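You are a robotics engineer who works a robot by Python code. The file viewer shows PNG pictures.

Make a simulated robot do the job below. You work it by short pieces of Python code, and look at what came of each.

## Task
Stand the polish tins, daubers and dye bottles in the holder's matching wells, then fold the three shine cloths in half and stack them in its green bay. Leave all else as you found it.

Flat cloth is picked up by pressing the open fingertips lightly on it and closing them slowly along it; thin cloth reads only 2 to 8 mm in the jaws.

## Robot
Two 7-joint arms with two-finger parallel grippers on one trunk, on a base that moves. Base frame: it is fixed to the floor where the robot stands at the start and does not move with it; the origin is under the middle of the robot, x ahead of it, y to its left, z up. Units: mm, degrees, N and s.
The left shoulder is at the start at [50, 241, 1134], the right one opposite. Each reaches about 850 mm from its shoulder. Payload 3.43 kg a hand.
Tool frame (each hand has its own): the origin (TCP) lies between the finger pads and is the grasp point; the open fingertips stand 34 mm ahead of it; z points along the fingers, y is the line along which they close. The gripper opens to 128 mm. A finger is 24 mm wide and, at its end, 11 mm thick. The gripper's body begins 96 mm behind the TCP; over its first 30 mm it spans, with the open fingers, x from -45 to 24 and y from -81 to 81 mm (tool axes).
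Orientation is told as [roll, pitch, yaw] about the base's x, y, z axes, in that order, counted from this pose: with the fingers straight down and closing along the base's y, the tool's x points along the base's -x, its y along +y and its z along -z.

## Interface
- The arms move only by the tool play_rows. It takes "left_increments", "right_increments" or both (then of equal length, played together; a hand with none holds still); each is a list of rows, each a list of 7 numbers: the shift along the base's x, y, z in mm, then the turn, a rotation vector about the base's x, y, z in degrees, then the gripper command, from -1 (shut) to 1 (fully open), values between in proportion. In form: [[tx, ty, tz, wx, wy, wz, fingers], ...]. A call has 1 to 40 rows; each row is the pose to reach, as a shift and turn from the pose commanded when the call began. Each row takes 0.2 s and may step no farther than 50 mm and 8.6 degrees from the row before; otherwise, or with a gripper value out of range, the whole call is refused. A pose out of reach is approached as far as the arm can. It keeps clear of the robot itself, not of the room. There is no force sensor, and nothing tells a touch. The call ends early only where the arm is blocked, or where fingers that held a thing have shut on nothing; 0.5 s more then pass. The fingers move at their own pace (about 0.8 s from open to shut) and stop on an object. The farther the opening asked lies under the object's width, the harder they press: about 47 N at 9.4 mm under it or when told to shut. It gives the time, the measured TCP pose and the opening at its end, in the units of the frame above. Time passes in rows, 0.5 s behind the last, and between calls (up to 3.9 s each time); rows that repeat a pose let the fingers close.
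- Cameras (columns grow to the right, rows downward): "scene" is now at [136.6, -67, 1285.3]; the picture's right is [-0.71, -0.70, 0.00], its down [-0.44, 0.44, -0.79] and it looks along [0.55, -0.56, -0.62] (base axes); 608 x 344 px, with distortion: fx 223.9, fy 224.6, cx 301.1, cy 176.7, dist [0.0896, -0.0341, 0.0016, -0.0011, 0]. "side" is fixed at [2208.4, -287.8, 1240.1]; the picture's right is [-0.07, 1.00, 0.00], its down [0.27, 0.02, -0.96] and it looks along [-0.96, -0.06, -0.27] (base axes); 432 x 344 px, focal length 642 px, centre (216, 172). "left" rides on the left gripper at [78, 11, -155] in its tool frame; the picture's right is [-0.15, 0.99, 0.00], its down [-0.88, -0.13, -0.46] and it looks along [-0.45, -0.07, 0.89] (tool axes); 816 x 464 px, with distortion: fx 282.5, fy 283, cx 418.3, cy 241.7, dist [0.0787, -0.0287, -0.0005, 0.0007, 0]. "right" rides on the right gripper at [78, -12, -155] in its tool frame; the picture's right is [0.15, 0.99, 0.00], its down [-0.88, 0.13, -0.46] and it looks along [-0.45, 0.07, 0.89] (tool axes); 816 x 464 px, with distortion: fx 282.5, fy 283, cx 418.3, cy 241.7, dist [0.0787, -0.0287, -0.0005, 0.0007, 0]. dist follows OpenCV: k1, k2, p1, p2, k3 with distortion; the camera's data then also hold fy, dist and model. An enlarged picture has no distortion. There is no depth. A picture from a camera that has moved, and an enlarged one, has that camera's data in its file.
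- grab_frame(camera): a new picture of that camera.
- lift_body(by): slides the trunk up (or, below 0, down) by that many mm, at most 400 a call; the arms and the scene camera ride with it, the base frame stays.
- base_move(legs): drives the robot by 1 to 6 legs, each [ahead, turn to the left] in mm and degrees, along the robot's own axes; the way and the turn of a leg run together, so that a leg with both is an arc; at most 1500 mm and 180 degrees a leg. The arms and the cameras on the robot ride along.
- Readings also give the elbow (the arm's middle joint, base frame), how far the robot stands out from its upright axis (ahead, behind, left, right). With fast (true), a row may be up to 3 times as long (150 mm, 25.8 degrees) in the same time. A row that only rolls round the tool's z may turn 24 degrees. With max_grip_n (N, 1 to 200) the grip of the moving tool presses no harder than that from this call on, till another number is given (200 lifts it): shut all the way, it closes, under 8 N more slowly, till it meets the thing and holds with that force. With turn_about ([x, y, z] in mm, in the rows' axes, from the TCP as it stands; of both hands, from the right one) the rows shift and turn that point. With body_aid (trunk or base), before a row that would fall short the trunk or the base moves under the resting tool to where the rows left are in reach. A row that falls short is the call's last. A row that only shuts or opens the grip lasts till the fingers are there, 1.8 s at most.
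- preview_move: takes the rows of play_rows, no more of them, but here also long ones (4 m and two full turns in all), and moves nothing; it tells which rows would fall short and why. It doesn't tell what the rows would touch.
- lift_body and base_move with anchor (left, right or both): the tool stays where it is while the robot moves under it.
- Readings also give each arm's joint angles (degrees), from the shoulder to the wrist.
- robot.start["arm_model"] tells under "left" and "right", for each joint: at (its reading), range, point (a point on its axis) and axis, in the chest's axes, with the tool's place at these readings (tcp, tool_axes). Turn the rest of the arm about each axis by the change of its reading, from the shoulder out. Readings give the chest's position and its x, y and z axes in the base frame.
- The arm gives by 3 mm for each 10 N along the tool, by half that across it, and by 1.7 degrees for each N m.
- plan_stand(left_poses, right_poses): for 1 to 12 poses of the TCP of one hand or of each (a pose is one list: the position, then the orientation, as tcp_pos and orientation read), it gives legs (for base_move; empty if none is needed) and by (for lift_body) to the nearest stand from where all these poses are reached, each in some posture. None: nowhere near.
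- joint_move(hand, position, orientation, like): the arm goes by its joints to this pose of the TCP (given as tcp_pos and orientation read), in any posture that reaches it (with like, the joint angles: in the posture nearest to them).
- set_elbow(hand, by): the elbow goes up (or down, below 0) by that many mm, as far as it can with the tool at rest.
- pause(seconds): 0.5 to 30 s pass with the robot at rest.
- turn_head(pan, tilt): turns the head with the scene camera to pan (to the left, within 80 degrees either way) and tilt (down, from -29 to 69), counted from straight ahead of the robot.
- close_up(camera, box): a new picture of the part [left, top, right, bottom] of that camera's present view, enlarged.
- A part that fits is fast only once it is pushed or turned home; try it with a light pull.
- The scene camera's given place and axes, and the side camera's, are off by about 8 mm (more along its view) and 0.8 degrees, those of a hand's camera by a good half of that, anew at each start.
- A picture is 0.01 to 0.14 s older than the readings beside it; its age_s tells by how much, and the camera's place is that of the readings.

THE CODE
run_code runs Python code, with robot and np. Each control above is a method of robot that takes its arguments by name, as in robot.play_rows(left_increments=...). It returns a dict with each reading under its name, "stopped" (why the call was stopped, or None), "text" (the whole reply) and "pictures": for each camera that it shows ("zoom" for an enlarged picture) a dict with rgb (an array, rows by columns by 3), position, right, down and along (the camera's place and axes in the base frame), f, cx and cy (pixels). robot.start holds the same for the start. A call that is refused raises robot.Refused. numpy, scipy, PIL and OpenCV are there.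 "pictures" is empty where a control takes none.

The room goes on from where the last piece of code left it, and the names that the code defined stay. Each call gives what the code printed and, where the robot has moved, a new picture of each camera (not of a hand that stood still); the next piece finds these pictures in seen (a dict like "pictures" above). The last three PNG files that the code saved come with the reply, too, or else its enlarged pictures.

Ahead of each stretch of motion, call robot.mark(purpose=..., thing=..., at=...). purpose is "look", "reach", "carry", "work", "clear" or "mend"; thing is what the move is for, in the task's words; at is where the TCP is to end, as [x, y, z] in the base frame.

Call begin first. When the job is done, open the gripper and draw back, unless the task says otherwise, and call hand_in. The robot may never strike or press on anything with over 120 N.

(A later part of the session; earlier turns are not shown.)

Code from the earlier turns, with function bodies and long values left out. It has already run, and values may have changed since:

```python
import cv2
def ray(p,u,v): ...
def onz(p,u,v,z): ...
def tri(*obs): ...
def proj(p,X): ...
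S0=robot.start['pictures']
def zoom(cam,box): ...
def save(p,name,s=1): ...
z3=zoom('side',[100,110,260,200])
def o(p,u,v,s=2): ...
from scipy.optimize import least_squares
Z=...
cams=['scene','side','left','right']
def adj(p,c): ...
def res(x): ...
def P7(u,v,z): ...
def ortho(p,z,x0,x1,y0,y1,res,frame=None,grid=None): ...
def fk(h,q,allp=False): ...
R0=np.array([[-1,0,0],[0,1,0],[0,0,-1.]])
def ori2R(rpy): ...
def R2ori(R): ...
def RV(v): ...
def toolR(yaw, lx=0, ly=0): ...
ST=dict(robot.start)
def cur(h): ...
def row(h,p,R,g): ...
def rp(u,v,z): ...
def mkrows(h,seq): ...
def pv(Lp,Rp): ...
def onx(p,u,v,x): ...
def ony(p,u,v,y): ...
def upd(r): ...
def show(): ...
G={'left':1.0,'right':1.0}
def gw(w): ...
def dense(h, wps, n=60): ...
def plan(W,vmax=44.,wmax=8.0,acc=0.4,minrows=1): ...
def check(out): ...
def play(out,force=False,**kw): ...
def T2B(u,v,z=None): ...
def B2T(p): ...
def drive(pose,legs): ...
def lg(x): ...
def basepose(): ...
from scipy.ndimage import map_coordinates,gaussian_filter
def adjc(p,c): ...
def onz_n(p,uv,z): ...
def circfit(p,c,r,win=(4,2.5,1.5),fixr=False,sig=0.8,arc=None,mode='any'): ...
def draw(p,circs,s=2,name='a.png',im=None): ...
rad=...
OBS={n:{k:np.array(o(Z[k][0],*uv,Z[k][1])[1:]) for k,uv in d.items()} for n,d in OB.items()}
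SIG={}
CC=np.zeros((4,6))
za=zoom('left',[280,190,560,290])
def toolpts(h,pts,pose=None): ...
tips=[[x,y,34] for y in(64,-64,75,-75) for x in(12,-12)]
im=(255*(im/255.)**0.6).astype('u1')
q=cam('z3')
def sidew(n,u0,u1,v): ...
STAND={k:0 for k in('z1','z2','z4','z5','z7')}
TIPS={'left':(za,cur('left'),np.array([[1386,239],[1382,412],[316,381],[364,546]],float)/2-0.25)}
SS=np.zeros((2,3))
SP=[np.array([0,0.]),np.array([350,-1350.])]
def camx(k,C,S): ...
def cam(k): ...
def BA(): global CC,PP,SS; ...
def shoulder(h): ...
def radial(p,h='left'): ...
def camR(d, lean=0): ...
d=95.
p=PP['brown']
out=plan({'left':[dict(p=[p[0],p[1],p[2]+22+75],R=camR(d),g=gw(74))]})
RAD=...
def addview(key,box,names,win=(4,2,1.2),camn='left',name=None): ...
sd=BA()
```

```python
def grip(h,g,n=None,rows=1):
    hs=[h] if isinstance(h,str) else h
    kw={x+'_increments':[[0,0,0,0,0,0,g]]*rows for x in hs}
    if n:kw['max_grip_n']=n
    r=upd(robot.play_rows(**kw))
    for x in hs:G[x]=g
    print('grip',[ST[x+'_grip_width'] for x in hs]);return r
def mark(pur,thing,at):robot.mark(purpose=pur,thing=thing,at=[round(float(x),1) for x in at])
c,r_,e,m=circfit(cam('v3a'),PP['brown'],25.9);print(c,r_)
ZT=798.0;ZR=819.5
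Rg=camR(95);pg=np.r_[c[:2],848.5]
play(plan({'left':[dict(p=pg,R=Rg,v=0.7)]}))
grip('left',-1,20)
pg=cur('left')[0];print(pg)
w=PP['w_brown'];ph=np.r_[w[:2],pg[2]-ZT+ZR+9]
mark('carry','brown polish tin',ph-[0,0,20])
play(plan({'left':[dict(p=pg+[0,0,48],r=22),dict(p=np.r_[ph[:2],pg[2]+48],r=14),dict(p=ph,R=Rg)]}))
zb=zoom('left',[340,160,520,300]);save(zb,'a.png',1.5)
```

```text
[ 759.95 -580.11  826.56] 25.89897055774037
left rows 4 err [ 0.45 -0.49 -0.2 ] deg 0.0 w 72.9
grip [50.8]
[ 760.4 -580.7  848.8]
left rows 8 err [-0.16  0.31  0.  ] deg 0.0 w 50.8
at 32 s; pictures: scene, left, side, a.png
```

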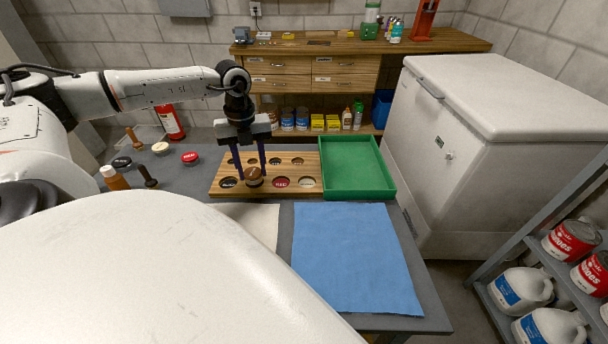

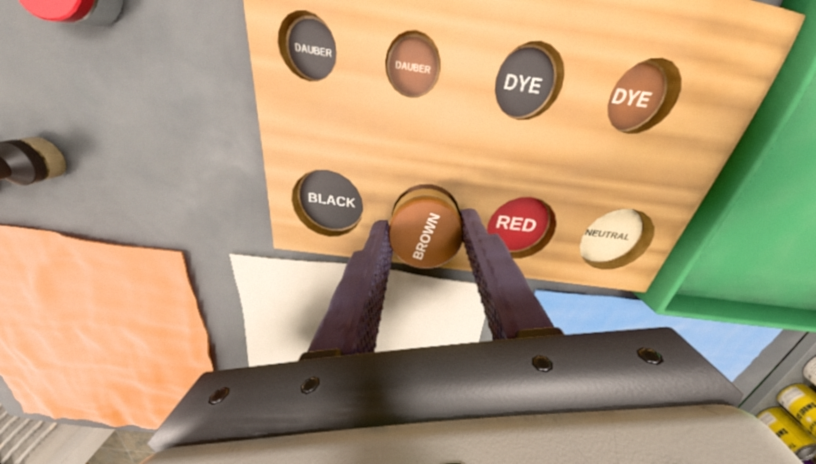

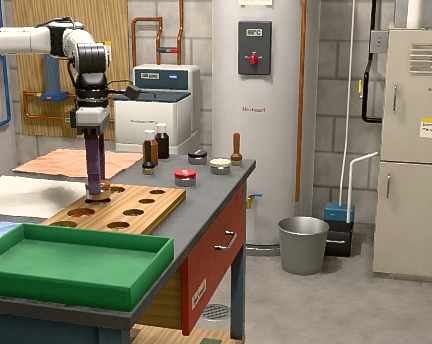

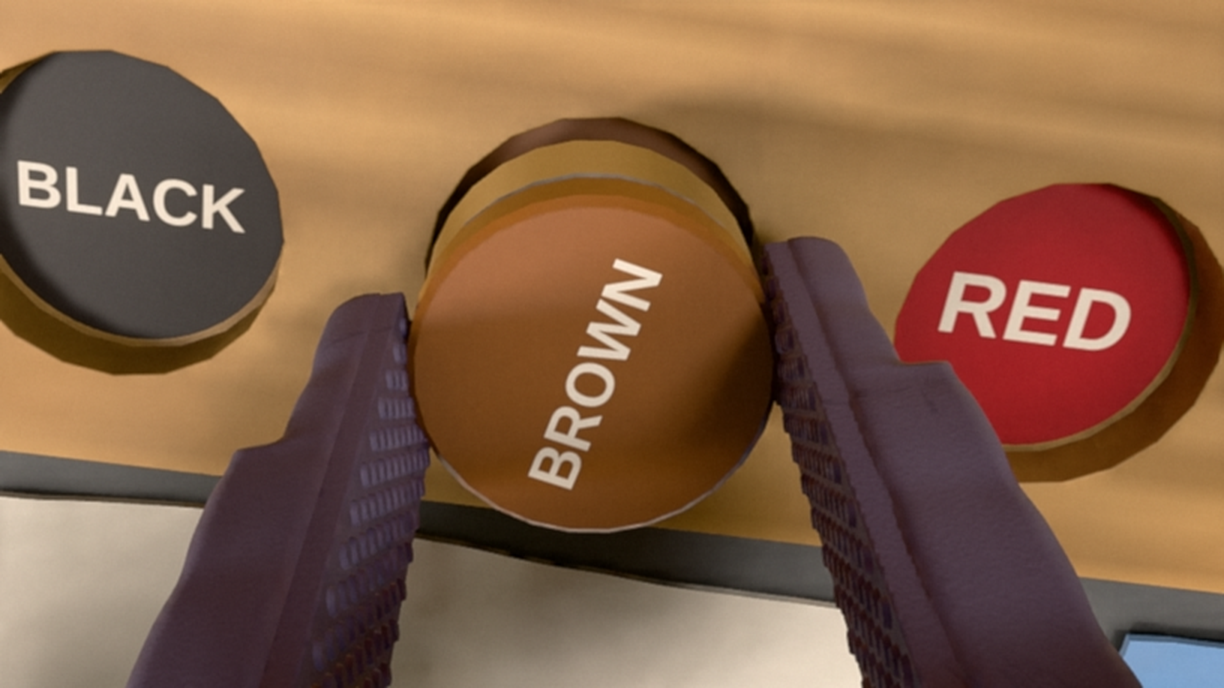

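```python
VG={'z9':0,'z10':0,'v3a':1,'v3b':1};VV=np.zeros((2,6))
def camx(k,C,S,V=None):
    c=C[cams.index(Z[k][2])]
    if V is not None and k in VG and VG[k]<len(V):c=c+V[VG[k]]
    q=adjc(Z[k][0],c)
    if k in STAND:
        i=STAND[k];R=RV([0,0,S[i,2]]);c=np.r_[SP[i],0];q['position']=c+R@(q['position']-c)+np.r_[S[i,:2],0]
        for a in('right','down','along'):q[a]=R@q[a]
    return q
def cam(k,v=False):return camx(k,CC,SS,VV if v else None)
def BA():
    global CC,PP,SS,VV
    nv=max(VG.values())+1;VV=np.vstack([VV,np.zeros((nv-len(VV),6))]);o0=30+6*nv
    names=list(OBS);keys=sorted({k for d in OBS.values() for k in d})
    X0=np.array([PP[n] if n in PP else tri(*[(cam(k),*uv) for k,uv in OBS[n].items()])[0] for n in names])
    idx={k:[i for i,n in enumerate(names) if k in OBS[n]] for k in keys}
    U={k:np.array([OBS[names[i]][k] for i in idx[k]]) for k in keys}
    Sg={k:np.array([np.hypot(SIG.get((names[i],k),1.0),(0.1 if k in VG else 0.7)*Z[k][0]['f']/np.linalg.norm(X0[i]-Z[k][0]['position'])) for i in idx[k]])[:,None] for k in keys}
    def res(x):
        C=x[:24].reshape(4,6);S=x[24:30].reshape(2,3);V=x[30:o0].reshape(-1,6);X=x[o0:].reshape(-1,3);r=[]
        for k in keys:r+=list(((proj(camx(k,C,S,V),X[idx[k]])-U[k])/Sg[k]).ravel())
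        for i in range(4):
            sp,sr=(6,0.55) if i<2 else (4,0.4);r+=list(C[i,:3]/sp)+list(C[i,3:]/sr)
        r+=list((S/[1.5,1.5,0.1]).ravel())+list((V/[.6,.6,.6,.1,.1,.1]).ravel())
        for h,(p,pose,uv) in TIPS.items():
            r+=list(((proj(adjc(p,C[cams.index(h)]),toolpts(h,[[11.3,64,34],[-11.3,64,34],[11.3,-64,34],[-11.3,-64,34]],pose))-uv)/2.0).ravel())
        t=[X[names.index(n),2] for n in('bktin','neu','red','brown')];r+=list((t-np.mean(t))/0.2)
        t=[X[i,2] for i,n in enumerate(names) if n[:2] in('w_','hc')];r+=list((t-np.mean(t))/0.1)
        return np.array(r)
    s=least_squares(res,np.r_[CC.ravel(),SS.ravel(),VV.ravel(),X0.ravel()],loss='soft_l1',f_scale=2,max_nfev=25);CC=s.x[:24].reshape(4,6);SS=s.x[24:30].reshape(2,3);VV=s.x[30:o0].reshape(-1,6);PP=dict(zip(names,s.x[o0:].reshape(-1,3)))
    sd=np.sqrt(np.diag(np.linalg.inv(s.jac.T@s.jac)))
    print('rms',np.sqrt(np.mean(s.fun**2)));print(CC[2],'sd left',sd[12:18]);print(VV);return dict(zip(names,sd[o0:].reshape(-1,3)))
addview('v4a',[260,0,700,275],['w_bktin','w_red','w_neu','w_bkdaub','w_brdaub','w_bkdye','w_brdye']);VG['v4a']=2
sd=BA()
for n in list(PP)[:17]+['w_neu']:print(n,PP[n],sd[n])
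Z['v4b']=(zb,1,'left');q=cam('v4b');tcp=cur('left')[0]
ZR=PP['w_brown'][2];dz=tcp[2]-pg[2];zt=PP['brown'][2]+dz
top=circfit(q,[tcp[0],tcp[1],zt],25.9,win=(2,1.2));print('top',top)
def camarc(q,c,r,win=(1.5,1.0),arc=60,fixr=True):
    # arc on the side facing the camera
    q2=dict(q);c=np.array(c,float);im=gaussian_filter(q['rgb'].astype(float),(0.8,0.8,0));d=np.array(q['position'])[:2]-c[:2];th=np.arctan2(d[1],d[0])+np.radians(np.linspace(-arc,arc,70))
    for w in win:
        rr=r+np.arange(-w,w+.01,0.1);P=c+np.stack([np.outer(np.cos(th),rr),np.outer(np.sin(th),rr),np.zeros((len(th),len(rr)))],-1)
        uv=proj(q,P.reshape(-1,3));I=np.stack([map_coordinates(im[...,k],[uv[:,1],uv[:,0]],order=1,mode='nearest') for k in range(3)],-1).reshape(len(th),len(rr),3)
        g=np.linalg.norm(np.gradient(gaussian_filter(I,(0,1.5,0)),axis=1),axis=2);k=g.argmax(1);E=P[np.arange(len(th)),k];ok=(k>0)&(k<len(rr)-1)
        s=least_squares(lambda x:np.hypot(E[ok,0]-x[0],E[ok,1]-x[1])-r,c[:2],loss='cauchy',f_scale=0.3);c[:2]=s.x
    return c,r,round(float(np.median(np.abs(s.fun))),2),int((np.abs(s.fun)<0.5).sum())
bot=camarc(q,np.r_[top[0][:2],zt-28.5],25.3);print('bot',bot)
rim=camarc(q,PP['w_brown'],27.1,arc=75);print('rim',rim,'tcp',tcp)
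draw(q,[top[:2],bot[:2],rim[:2]],1.5,'a.png')
zs_=zoom('side',[70,170,142,227]);save(zs_,'b.png',2)
```

```text
v4a w_bktin [-0.64 -0.93  0.  ] 27.32 0.1 89
v4a w_red [-0.06 -0.98  0.  ] 27.25 0.11 79
v4a w_neu [ 0.18 -1.24  0.  ] 27.32 0.13 88
v4a w_bkdaub [-0.34 -0.84  0.  ] 17.41 0.08 90
v4a w_brdaub [-0.2  -0.92  0.  ] 17.45 0.1 90
v4a w_bkdye [-0.09 -0.88  0.  ] 21.37 0.1 90
v4a w_brdye [-0.08 -1.06  0.  ] 21.41 0.09 90
rms 0.4787794251979308
[-4.87 -5.9  -0.7   0.51 -0.35 -0.32] sd left [0.39 0.36 0.73 0.07 0.07 0.08]
[[-0.02  0.77  0.54 -0.12  0.04 -0.06]
 [-0.19 -0.2  -0.43  0.02  0.06 -0.07]
 [-0.2  -0.37 -0.13  0.04  0.01 -0.05]]
brdaub [ 555.93 -349.56  883.12] [1.04 0.88 0.91]
bkdaub [ 656.07 -568.24  883.31] [1.09 1.12 1.03]
brdye [ 582.81 -575.27  890.72] [0.76 0.66 0.94]
bkdye [ 495.51 -557.1   890.81] [0.9  0.73 0.92]
bktin [ 545.01 -454.19  826.74] [0.75 0.71 0.86]
neu [ 639.13 -387.01  826.74] [0.79 0.72 0.85]
red [ 744.18 -464.55  826.62] [0.57 0.55 0.85]
brown [ 760.01 -579.97  826.83] [0.52 0.49 0.83]
hc1 [ 822.05 -645.63  819.6 ] [0.96 0.94 0.79]
hc2 [ 857.47 -450.1   819.62] [0.9  0.78 0.79]
w_bktin [ 872.94 -609.83  819.65] [0.45 0.46 0.79]
w_brown [ 949.32 -624.44  819.63] [0.48 0.49 0.79]
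w_red [1025.69 -638.95  819.63] [0.48 0.52 0.79]
w_bkdaub [ 881.88 -510.08  819.65] [0.5  0.5  0.79]
w_brdaub [ 945.54 -522.26  819.64] [0.49 0.51 0.79]
w_bkdye [1018.96 -536.26  819.64] [0.52 0.54 0.79]
w_brdye [1092.32 -550.29  819.63] [0.57 0.6  0.79]
w_neu [1101.95 -653.49  819.62] [0.55 0.59 0.79]
top (array([ 948.83, -623.55,  857.33]), np.float64(25.84931819781863), 0.08125490553430659, 66)
bot (array([ 948.86, -623.96,  828.83]), 25.3, 0.09, 70)
rim (array([ 949.54, -624.85,  819.63]), 27.1, 0.1, 68) tcp [ 949.6 -623.6  879.3]
at 32 s; pictures: a.png, b.png
```

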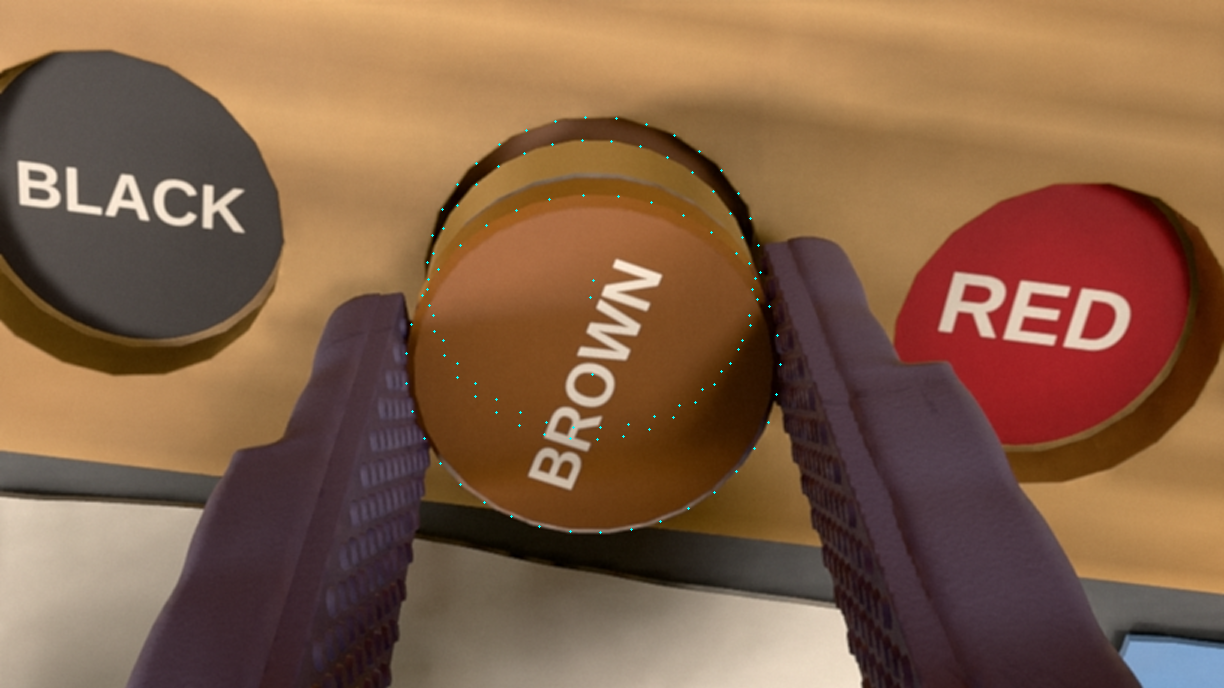

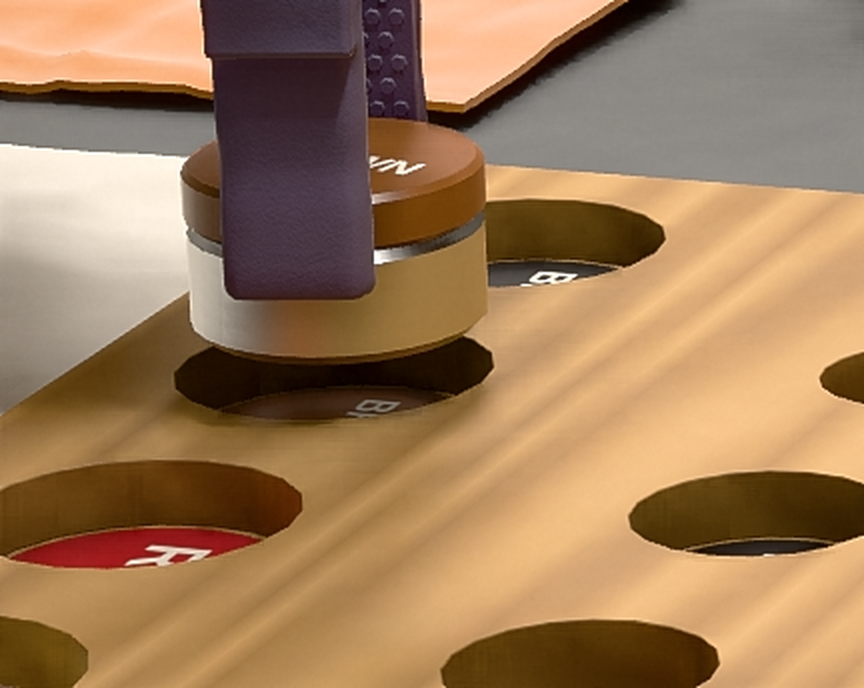

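```python
def insert(dxy,depth,h='left'):
    p0=cur(h)[0];g=G[h]
    rows=[[dxy[0],dxy[1],-z,0,0,0,g] for z in(1.5,0.3*depth,0.58*depth,0.85*depth,depth)]
    upd(robot.play_rows(**{h+'_increments':[[float(x) for x in r] for r in rows]}))
    e=cur(h)[0]-p0-[dxy[0],dxy[1],-depth];print('insert err',e,'w',ST[h+'_grip_width'])
    if e[2]>1.6:raise RuntimeError('not down')
def fetch(name,thing,pgr,Rg,wopen,zfree,via=(),n=20):
    p0=cur('left')[0]
    mark('reach',thing,pgr)
    W=[dict(p=np.r_[p0[:2],zfree],r=18)]+[dict(p=v,r=60) for v in via]+[dict(p=np.r_[pgr[:2],max(zfree,pgr[2]+40)],R=Rg,g=gw(wopen),r=18),dict(p=pgr,v=0.6)]
    play(plan({'left':W}));grip('left',-1,n);return cur('left')[0]
def carry(thing,ph,Rh,zc,via=()):
    p0=cur('left')[0];mark('carry',thing,ph-[0,0,20])
    W=[dict(p=np.r_[p0[:2],zc],r=25)]+[dict(p=np.r_[v[:2],zc],r=70) for v in via]+[dict(p=np.r_[ph[:2],zc],R=Rh,r=14),dict(p=ph,v=0.7)]
    play(plan({'left':W},vmax=40))
insert(rim[0][:2]-bot[0][:2]+[0,0.2],20.3)
mark('clear','brown polish tin',cur('left')[0]+[0,0,35]);grip('left',gw(64))
ZT=798.2
pg=fetch('red','red polish tin',np.r_[PP['red'][:2],848.8],camR(95),72,897)
ph=np.r_[PP['w_red'][:2],pg[2]-ZT+ZR+9]
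carry('red polish tin',ph,camR(85),905)
def meas_tin(name,pg):
    zb=zoom('left',[340,160,520,300]);q=adjc(zb,CC[2]);tcp=cur('left')[0];zt=826.8+tcp[2]-pg[2]
    c0=(tcp+cur('left')[1]@np.array([0,0,22.]))
    top=circfit(q,[c0[0],c0[1],zt],25.9,win=(3,2,1.2));bot=camarc(q,np.r_[top[0][:2],zt-28.5],25.3);rim=camarc(q,PP[name],27.1,win=(2,1),arc=75)
    print('top',top,'\nbot',bot,'\nrim',rim,'map',PP[name],'tcp',tcp);draw(q,[top[:2],bot[:2],rim[:2]],1.5,'a.png')
    u,v=proj(cam('z6') and adjc(S0['side'],CC[1]),PP[name]+[0,0,15])[0];save(zoom('side',[u-36,v-28,u+36,v+29]),'b.png',2)
    return top,bot,rim
top,bot,rim=meas_tin('w_red',pg)
```

```text
insert err [ 0.21  0.48 -0.1 ] w 50.8
grip [63.8]
left rows 10 err [-0.18 -0.45 -0.3 ] deg 0.3 w 72.8
grip [50.3]
left rows 12 err [ 0.11 -0.25 -0.13] deg 0.37 w 50.3
top (array([1025.21, -637.47,  857.1 ]), np.float64(26.285534373275127), 0.30647964992123455, 59) 
bot (array([1024.74, -639.28,  828.6 ]), 25.3, 0.07, 70) 
rim (array([1026.04, -639.01,  819.63]), 27.1, 0.09, 68) map [1025.69 -638.95  819.63] tcp [1025.8 -639.2  879. ]
at 41 s; pictures: scene, left, side, a.png, b.png
```

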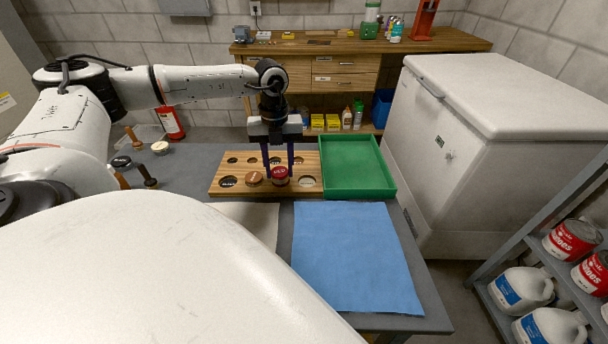

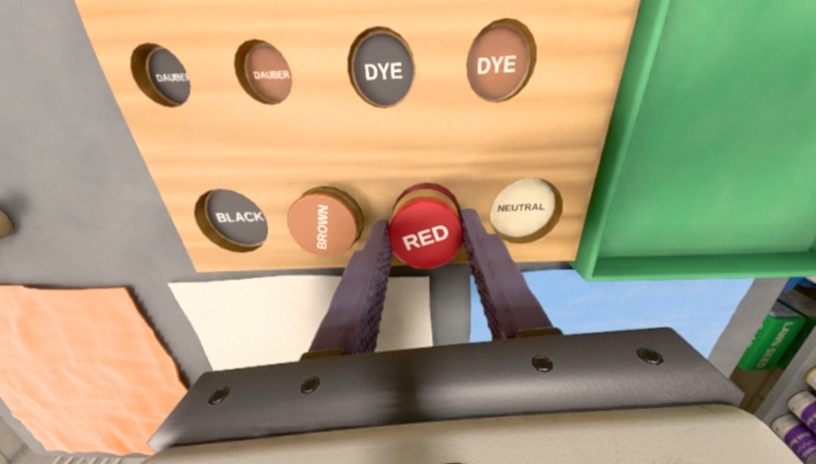

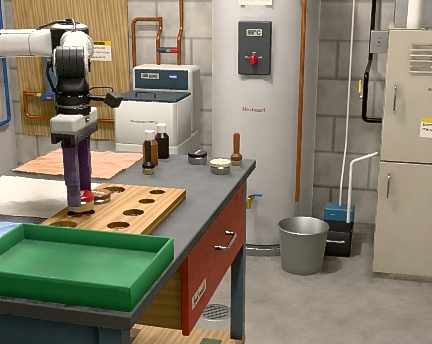

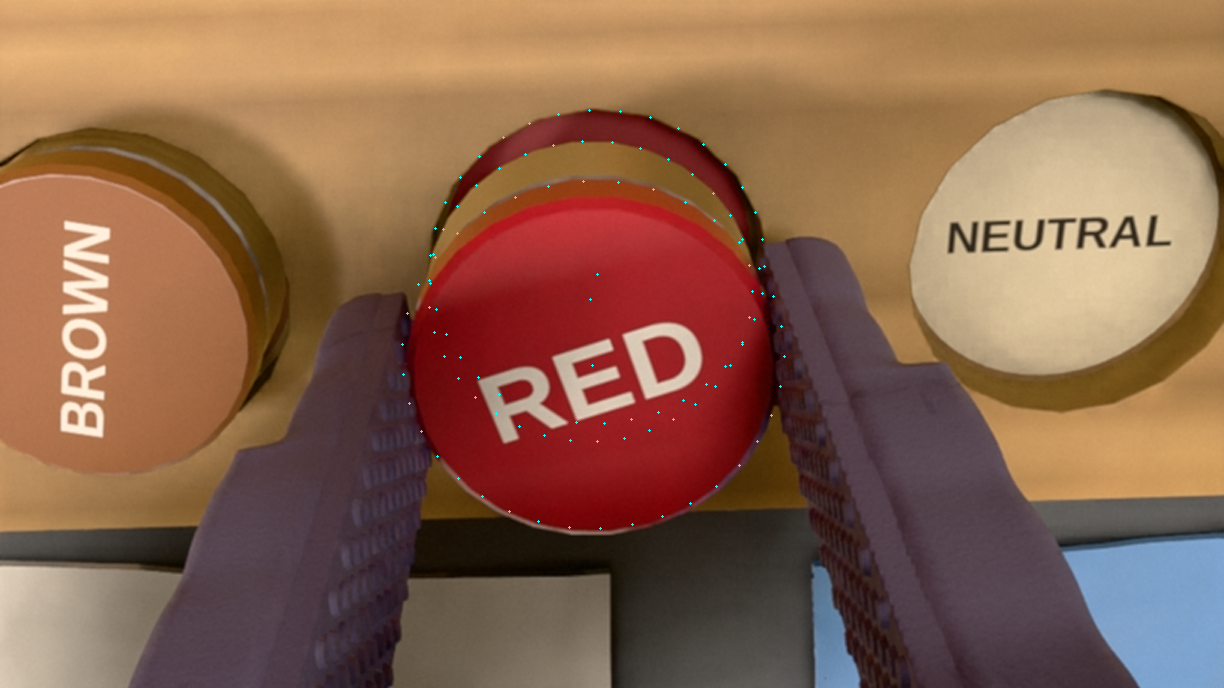

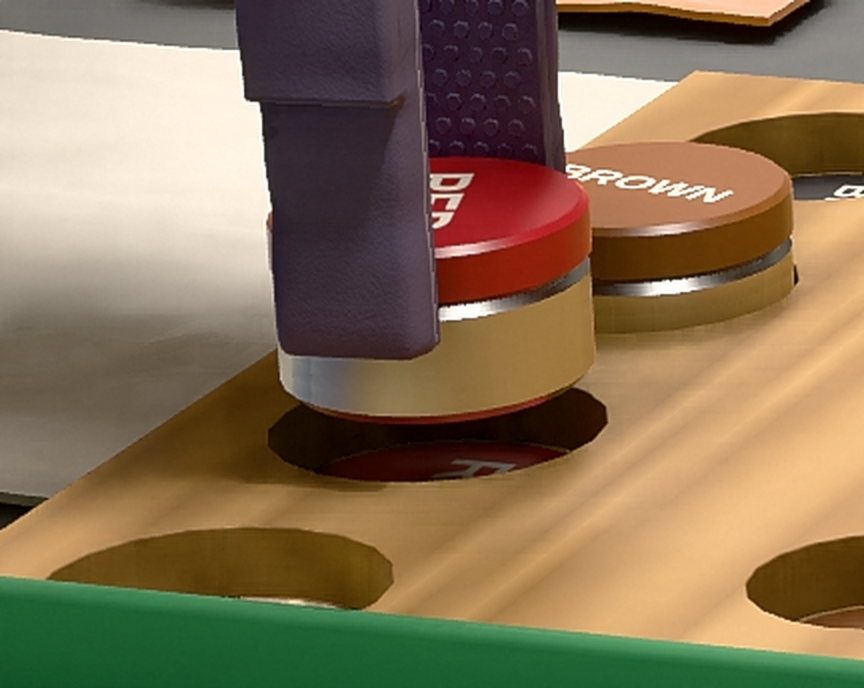

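```python
insert(rim[0][:2]-bot[0][:2],20.1)
mark('clear','red polish tin',cur('left')[0]+[0,0,35]);grip('left',gw(62))
def tin_tcp(xy,R):return np.r_[xy[:2],826.8-5.7]-R@np.array([0,0,28.])
Rg=camR(112,14)
pg=fetch('bktin','black polish tin',tin_tcp(PP['bktin'],Rg),Rg,72,897,via=[T2B(310,125,897)])
Rh=camR(90,14);ph=tin_tcp(PP['w_bktin'],Rh)+[0,0,ZR+9-ZT]
carry('black polish tin',ph,Rh,897,via=[T2B(290,130)])
def meas_tin(name,pg):
    zb=zoom('left',[340,160,520,300]);q=adjc(zb,CC[2]);tcp=cur('left')[0];zt=826.8+tcp[2]-pg[2]
    c0=(tcp+cur('left')[1]@np.array([0,0,28.]))
    top=circfit(q,[c0[0],c0[1],zt],25.9,win=(2,1.2));bot=camarc(q,np.r_[top[0][:2],zt-28.5],25.3);rim=camarc(q,PP[name],27.1,win=(2,1),arc=75)
    print('c0',c0,'top',top,'\nbot',bot,'\nrim',rim,'map',PP[name],'tcp',tcp);draw(q,[top[:2],bot[:2],rim[:2]],1.5,'a.png')
    u,v=proj(adjc(S0['side'],CC[1]),PP[name]+[0,0,15])[0];save(zoom('side',[u-36,v-28,u+36,v+29]),'b.png',2)
    return top,bot,rim
top,bot,rim=meas_tin('w_bktin',pg)
```

```text
insert err [0.7  0.33 0.2 ] w 50.3
grip [62.2]
left rows 16 err [-0.24 -0.13 -0.37] deg 0.1 w 70.4
grip [50.5]
left rows 13 err [ 0.16 -0.39 -0.19] deg 0.36 w 50.5
c0 [ 873.19 -610.37  851.3 ] top (array([ 872.63, -610.32,  857.3 ]), np.float64(25.909573150139217), 0.17774430674116282, 70) 
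bot (array([ 872.99, -610.67,  828.8 ]), 25.3, 0.12, 62) 
rim (array([ 873.33, -609.98,  819.65]), 27.1, 0.1, 66) map [ 872.94 -609.83  819.65] tcp [ 873.1 -617.   878.5]
at 51 s; pictures: scene, left, side, a.png, b.png
```

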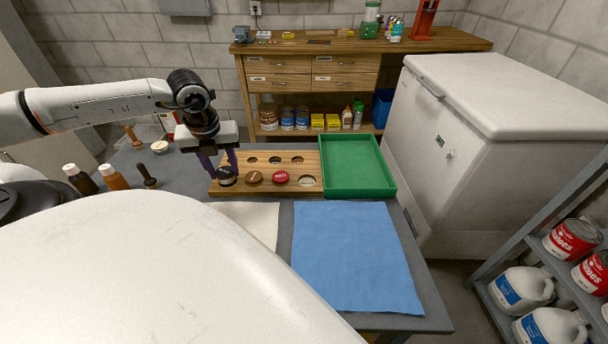

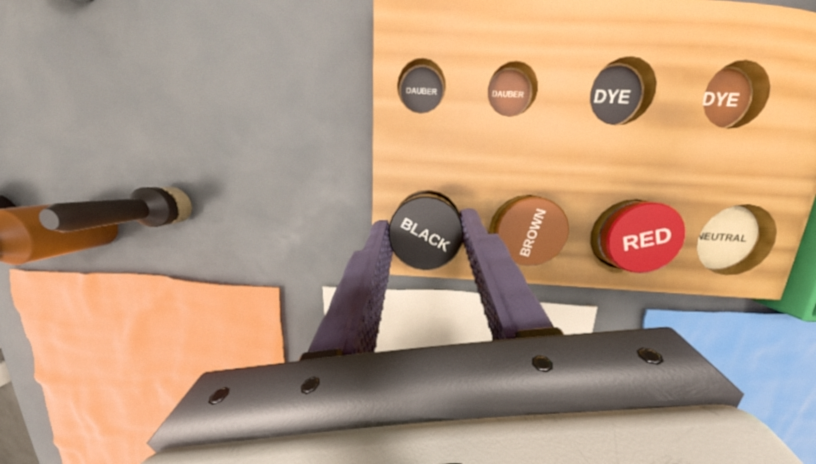

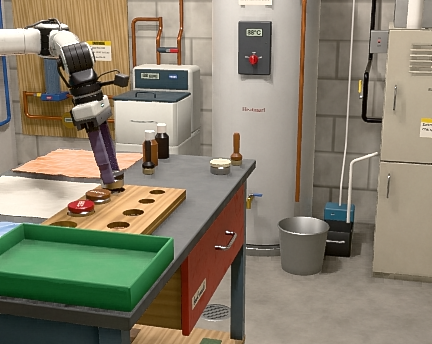

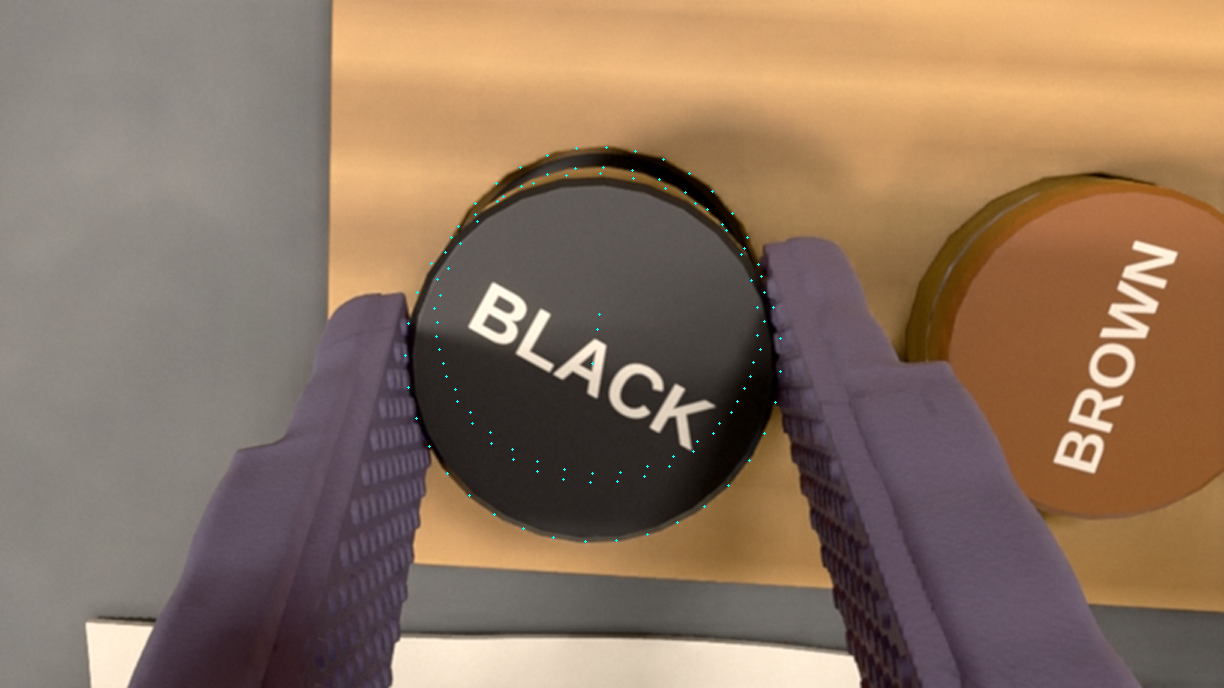

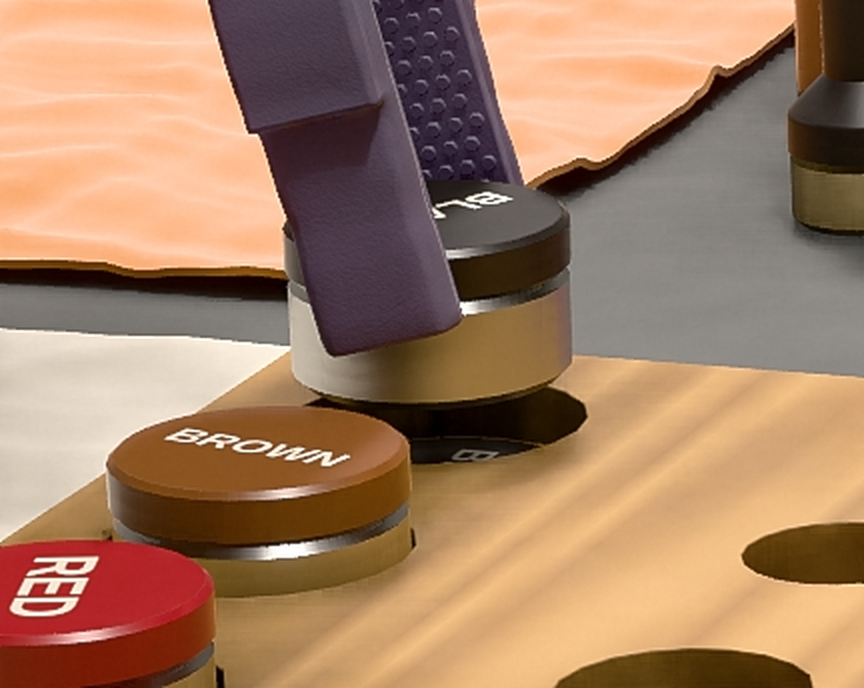

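```python
insert(rim[0][:2]-bot[0][:2],20.2)
mark('clear','black polish tin',cur('left')[0]+[0,0,35]);grip('left',gw(62))
Rg=camR(102,19)
pg=fetch('neu','neutral polish tin',tin_tcp(PP['neu'],Rg),Rg,72,895)
Rh=camR(68,19);ph=tin_tcp(PP['w_neu'],Rh)+[0,0,ZR+9-ZT]
carry('neutral polish tin',ph,Rh,903)
top,bot,rim=meas_tin('w_neu',pg)
```

```text
insert err [-0.63  0.71  0.1 ] w 50.5
grip [61.5]
left rows 12 err [ 0.47 -0.07  0.13] deg 0.43 w 71.6
grip [50.7]
left rows 17 err [-0.33 -0.26 -0.6 ] deg 0.48 w 50.7
c0 [1101.83 -653.83  850.93] top (array([1101.9, -652.8,  856.4]), np.float64(25.81361254493313), 0.0942392360927986, 72) 
bot (array([1103.  , -651.52,  827.9 ]), 25.3, 0.25, 57) 
rim (array([1101.9 , -652.61,  819.62]), 27.1, 0.28, 49) map [1101.95 -653.49  819.62] tcp [1098.2 -662.2  877.4]
at 62 s; pictures: scene, left, side, a.png, b.png
```

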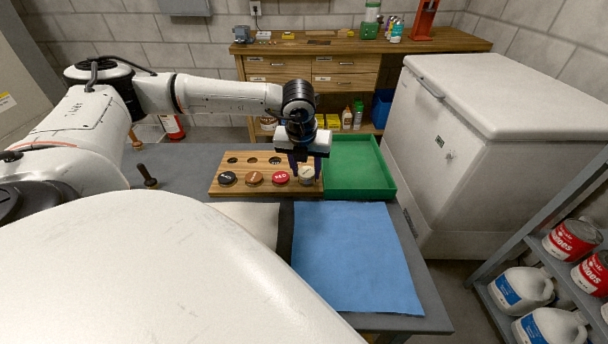

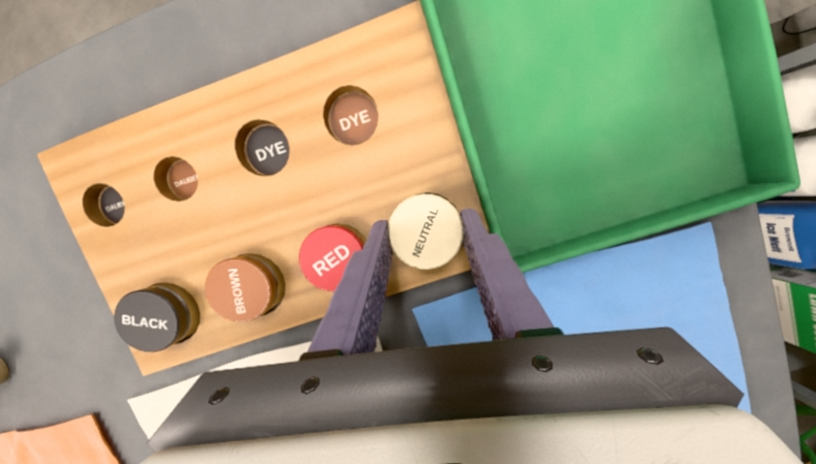

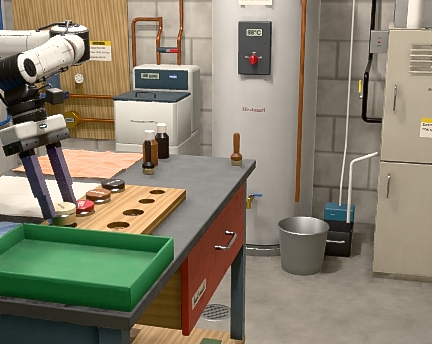

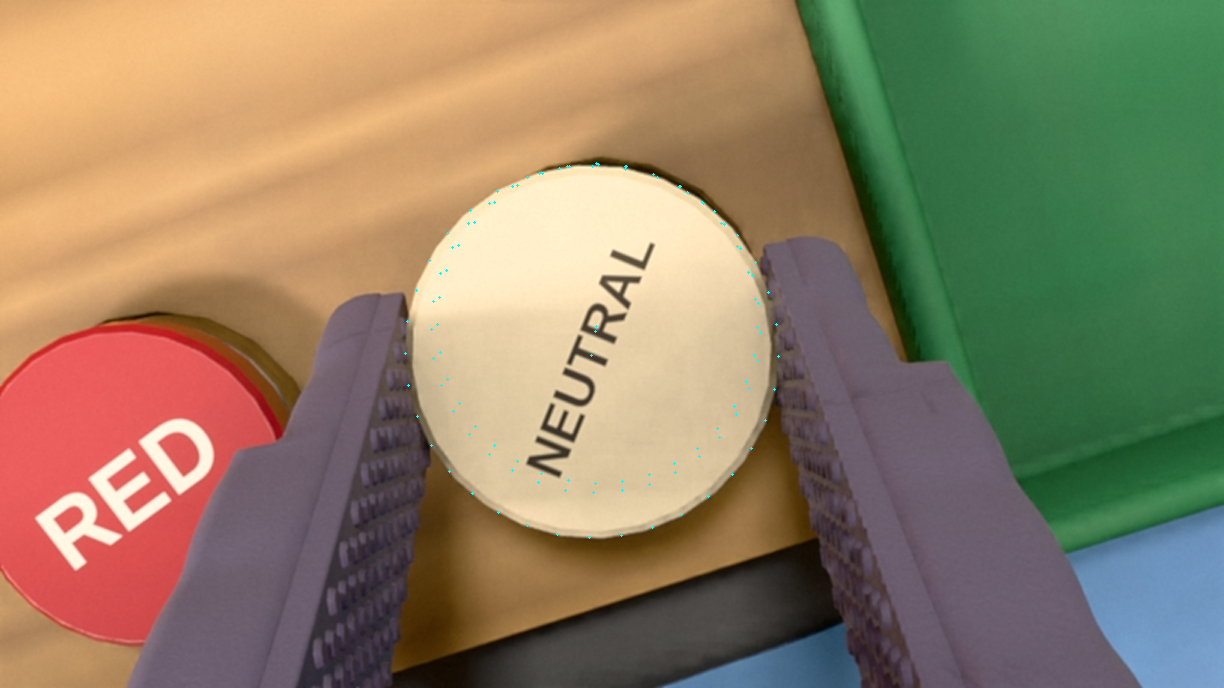

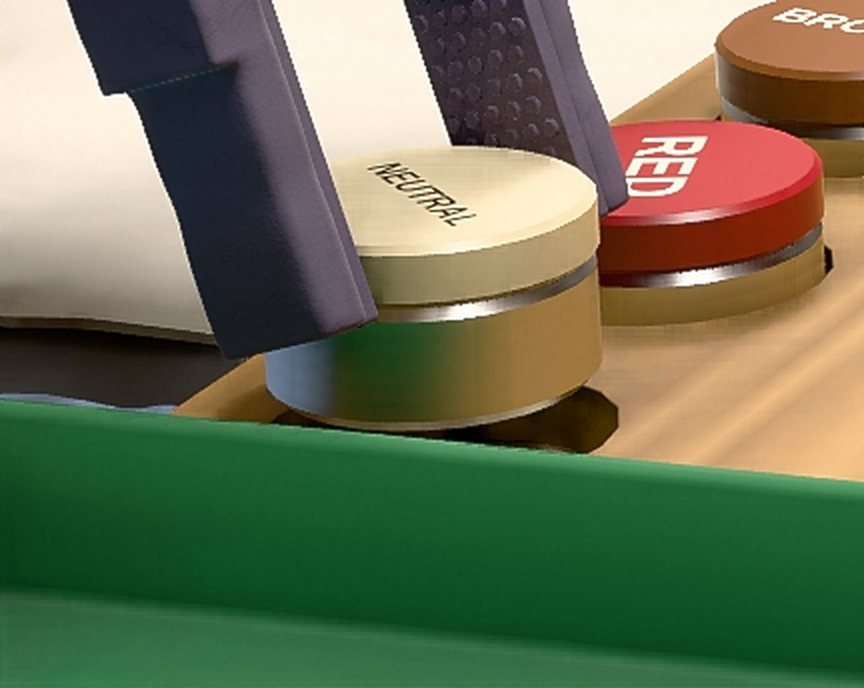

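```python
def viewoff(names,box):
    q=adjc(zoom('left',box),CC[2]);D=[]
    for n in names:
        c,r,e,m=circfit(q,PP[n],RAD[n],win=(3,2,1.2));print(n,c-PP[n],round(r,2),m)
        if m>60:D.append((c-PP[n])[:2])
    return np.array(D)
D=viewoff(['w_bkdaub','w_brdaub','w_bkdye','w_brdye'],[70,70,470,290])
q=adjc(zoom('left',[380,180,476,234]),CC[2])
for u,v in[(410,80)]:pass
rim2=camarc(q,PP['w_neu']+[0.3,0.6,0],27.1,win=(0.8,0.6),arc=50);print(rim2);draw(q,[rim2[:2],(PP['w_neu'],27.1)],1.5,'a.png')
```

```text
w_bkdaub [1.49 1.16 0.  ] 17.3 88
w_brdaub [1.4  1.11 0.  ] 17.32 86
w_bkdye [1.28 1.04 0.  ] 21.27 90
w_brdye [1.22 0.93 0.  ] 21.33 90
(array([1102.21, -653.23,  819.62]), 27.1, 0.2, 62)
at 62 s; pictures: a.png
```

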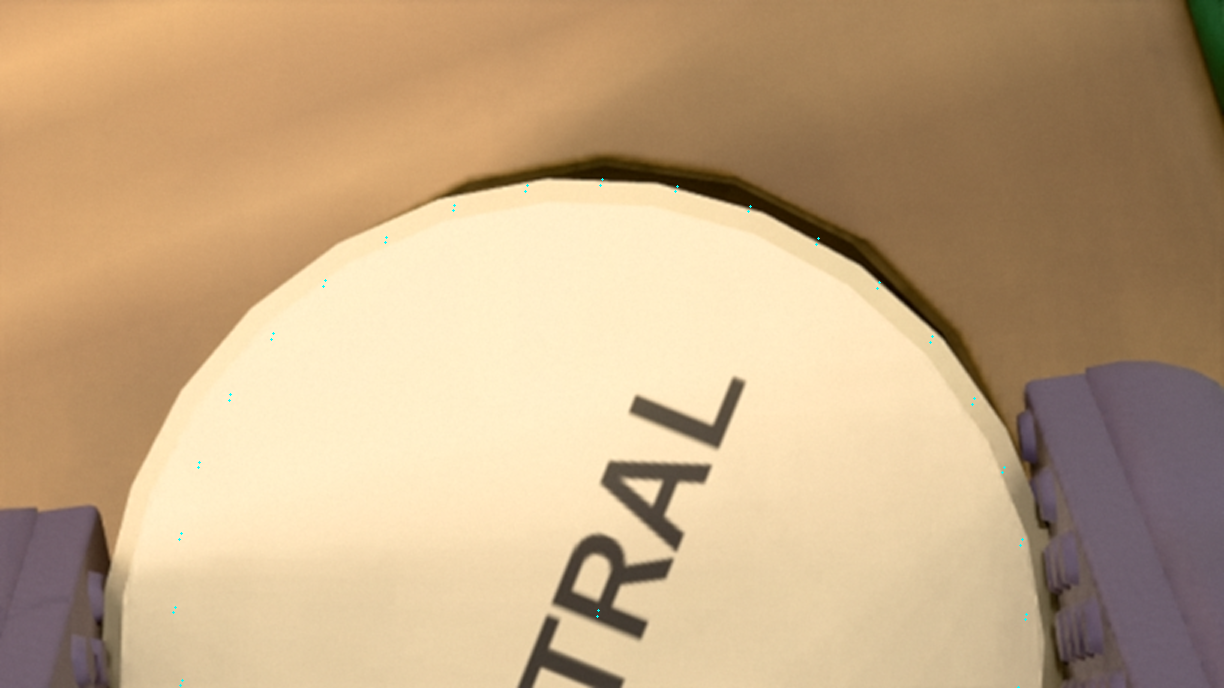

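```python
insert([1.2,0.45],19.4)
mark('clear','neutral polish tin',cur('left')[0]+[0,0,35]);grip('left',gw(61))
Rg=camR(109,35);ax=Rg[:,2];pgr=np.r_[PP['brdaub'][:2],860.]-15*ax
p0=cur('left')[0];mark('reach','brown dauber',pgr)
play(plan({'left':[dict(p=p0+[0,0,50],r=25),dict(p=pgr-50*ax+[0,0,14],R=Rg,g=gw(46),r=20),dict(p=pgr,v=0.6)]}))
zd=zoom('left',[340,160,520,300]);q=adjc(zd,CC[2])
draw(q,[(np.r_[PP['brdaub'][:2],821],15.65),(PP['brdaub'],5.5)],1.5,'a.png')
print(circfit(q,np.r_[PP['brdaub'][:2],821],15.65,win=(3,2,1)))
```

```text
insert err [-0.2   0.75  0.2 ] w 50.7
grip [60.5]
left rows 19 err [ 0.17 -0.1   0.31] deg 0.32 w 45.4
(array([ 555.36, -348.94,  821.  ]), np.float64(15.726815020938183), 0.10036410294099074, 77)
at 68 s; pictures: scene, left, side, a.png
```

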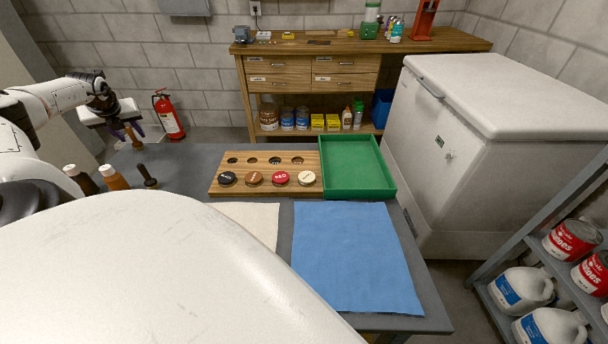

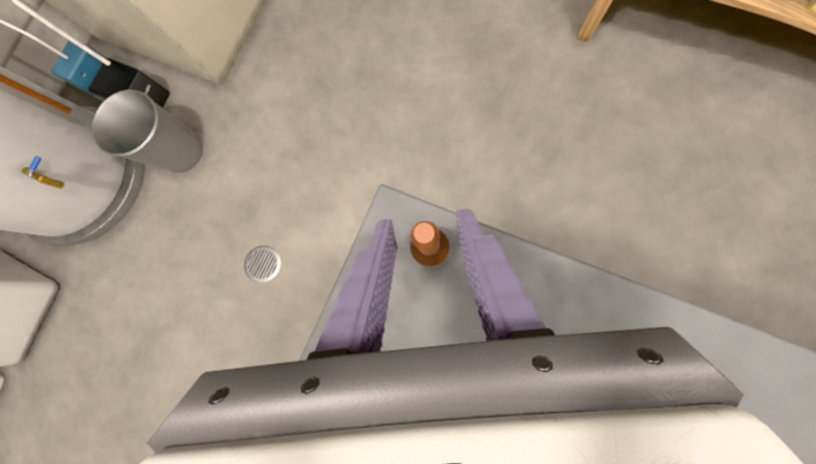

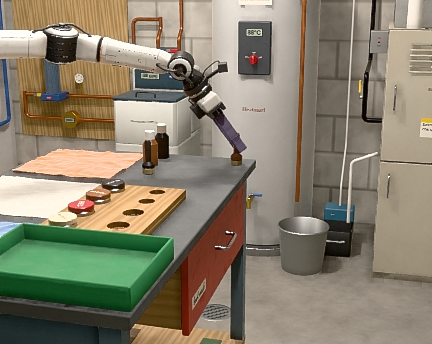

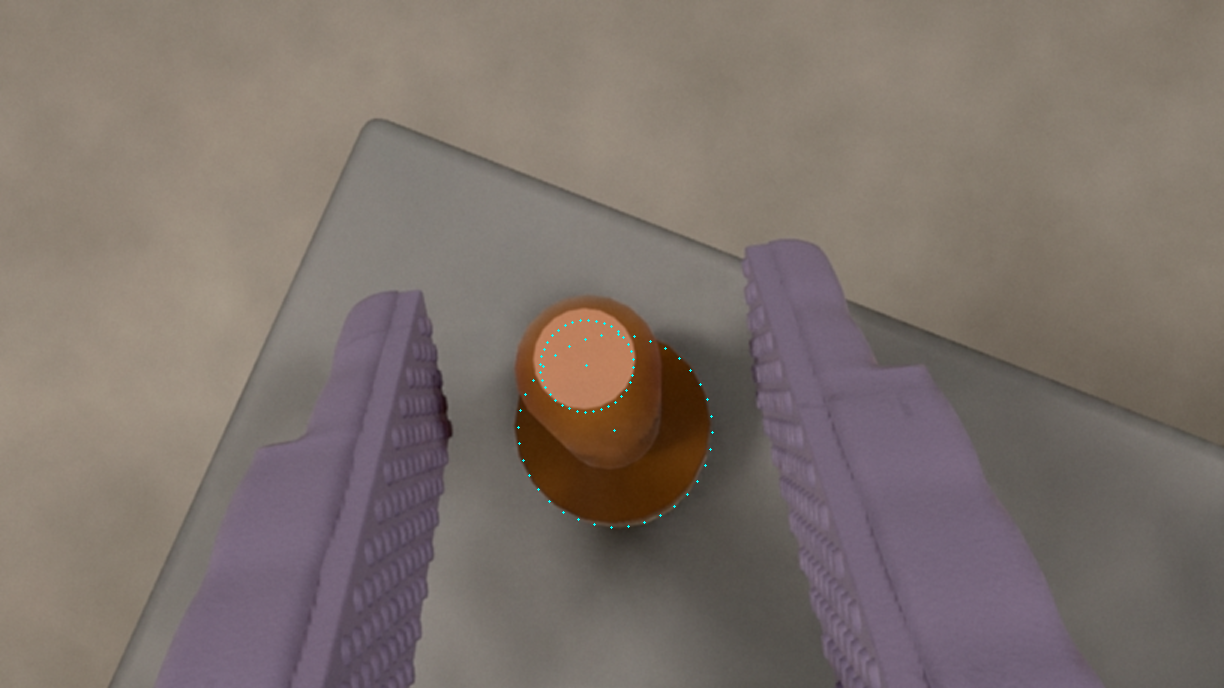

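```python
grip('left',-1,18);pg,Rgm=cur('left')
off=Rgm.T@(np.r_[555.4,-349.0,ZT]-pg);print('bottom in tool',off)
Rh=camR(82,35);ph=np.r_[PP['w_brdaub'][:2],ZR+8]-Rh@off
carry('brown dauber',ph,Rh,pg[2]+48)
def meas_tall(name,off,r_up,z_up,r_top,z_top,others,box):
    zb=zoom('left',[340,160,520,320]);q=adjc(zb,CC[2]);tcp,Rc=cur('left');b=tcp+Rc@off
    head=circfit(q,b+[0,0,z_up],r_up,win=(3,2,1));top=circfit(q,b+[0,0,z_top],r_top,win=(2,1.2))
    print('pred bottom',b,'\nhead',head,'\ntop',top,'\nmap',PP[name]);D=viewoff(others,box)
    rimc=PP[name]+np.r_[D.mean(0),0]
    draw(q,[head[:2],top[:2],(rimc,RAD[name])],1.5,'a.png')
    u,v=proj(adjc(S0['side'],CC[1]),PP[name]+[0,0,40])[0];save(zoom('side',[u-45,v-36,u+45,v+36]),'b.png',2)
    u,v=proj(adjc(robot.grab_frame(camera='scene')['pictures']['scene'],CC[0]),PP[name]+[0,0,30])[0];save(zoom('scene',[u-51,v-29,u+51,v+29]),'c.png',2)
    return b,head,top,rimc
b,head,top,rimc=meas_tall('w_brdaub',off,15.7,22.8,6.1,85,['w_bkdaub','w_bkdye','w_brdye'],[300,150,680,330])
```

```text
grip [16.8]
bottom in tool [-34.93  -0.32  66.53]
left rows 14 err [-0.23 -0.24 -0.56] deg 0.51 w 16.8
pred bottom [ 945.52 -522.92  827.02] 
head (array([ 945.03, -522.  ,  849.82]), np.float64(16.32871621665462), 0.36541992430311776, 54) 
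top (array([ 945.19, -522.07,  912.02]), np.float64(5.996450186513691), 0.001044476596564703, 90) 
map [ 945.54 -522.26  819.64]
w_bkdaub [0.73 1.33 0.  ] 17.3 90
w_bkdye [0.68 1.29 0.  ] 21.31 90
w_brdye [0.66 1.26 0.  ] 21.34 90
at 73 s; pictures: scene, left, side, a.png, b.png, c.png
```

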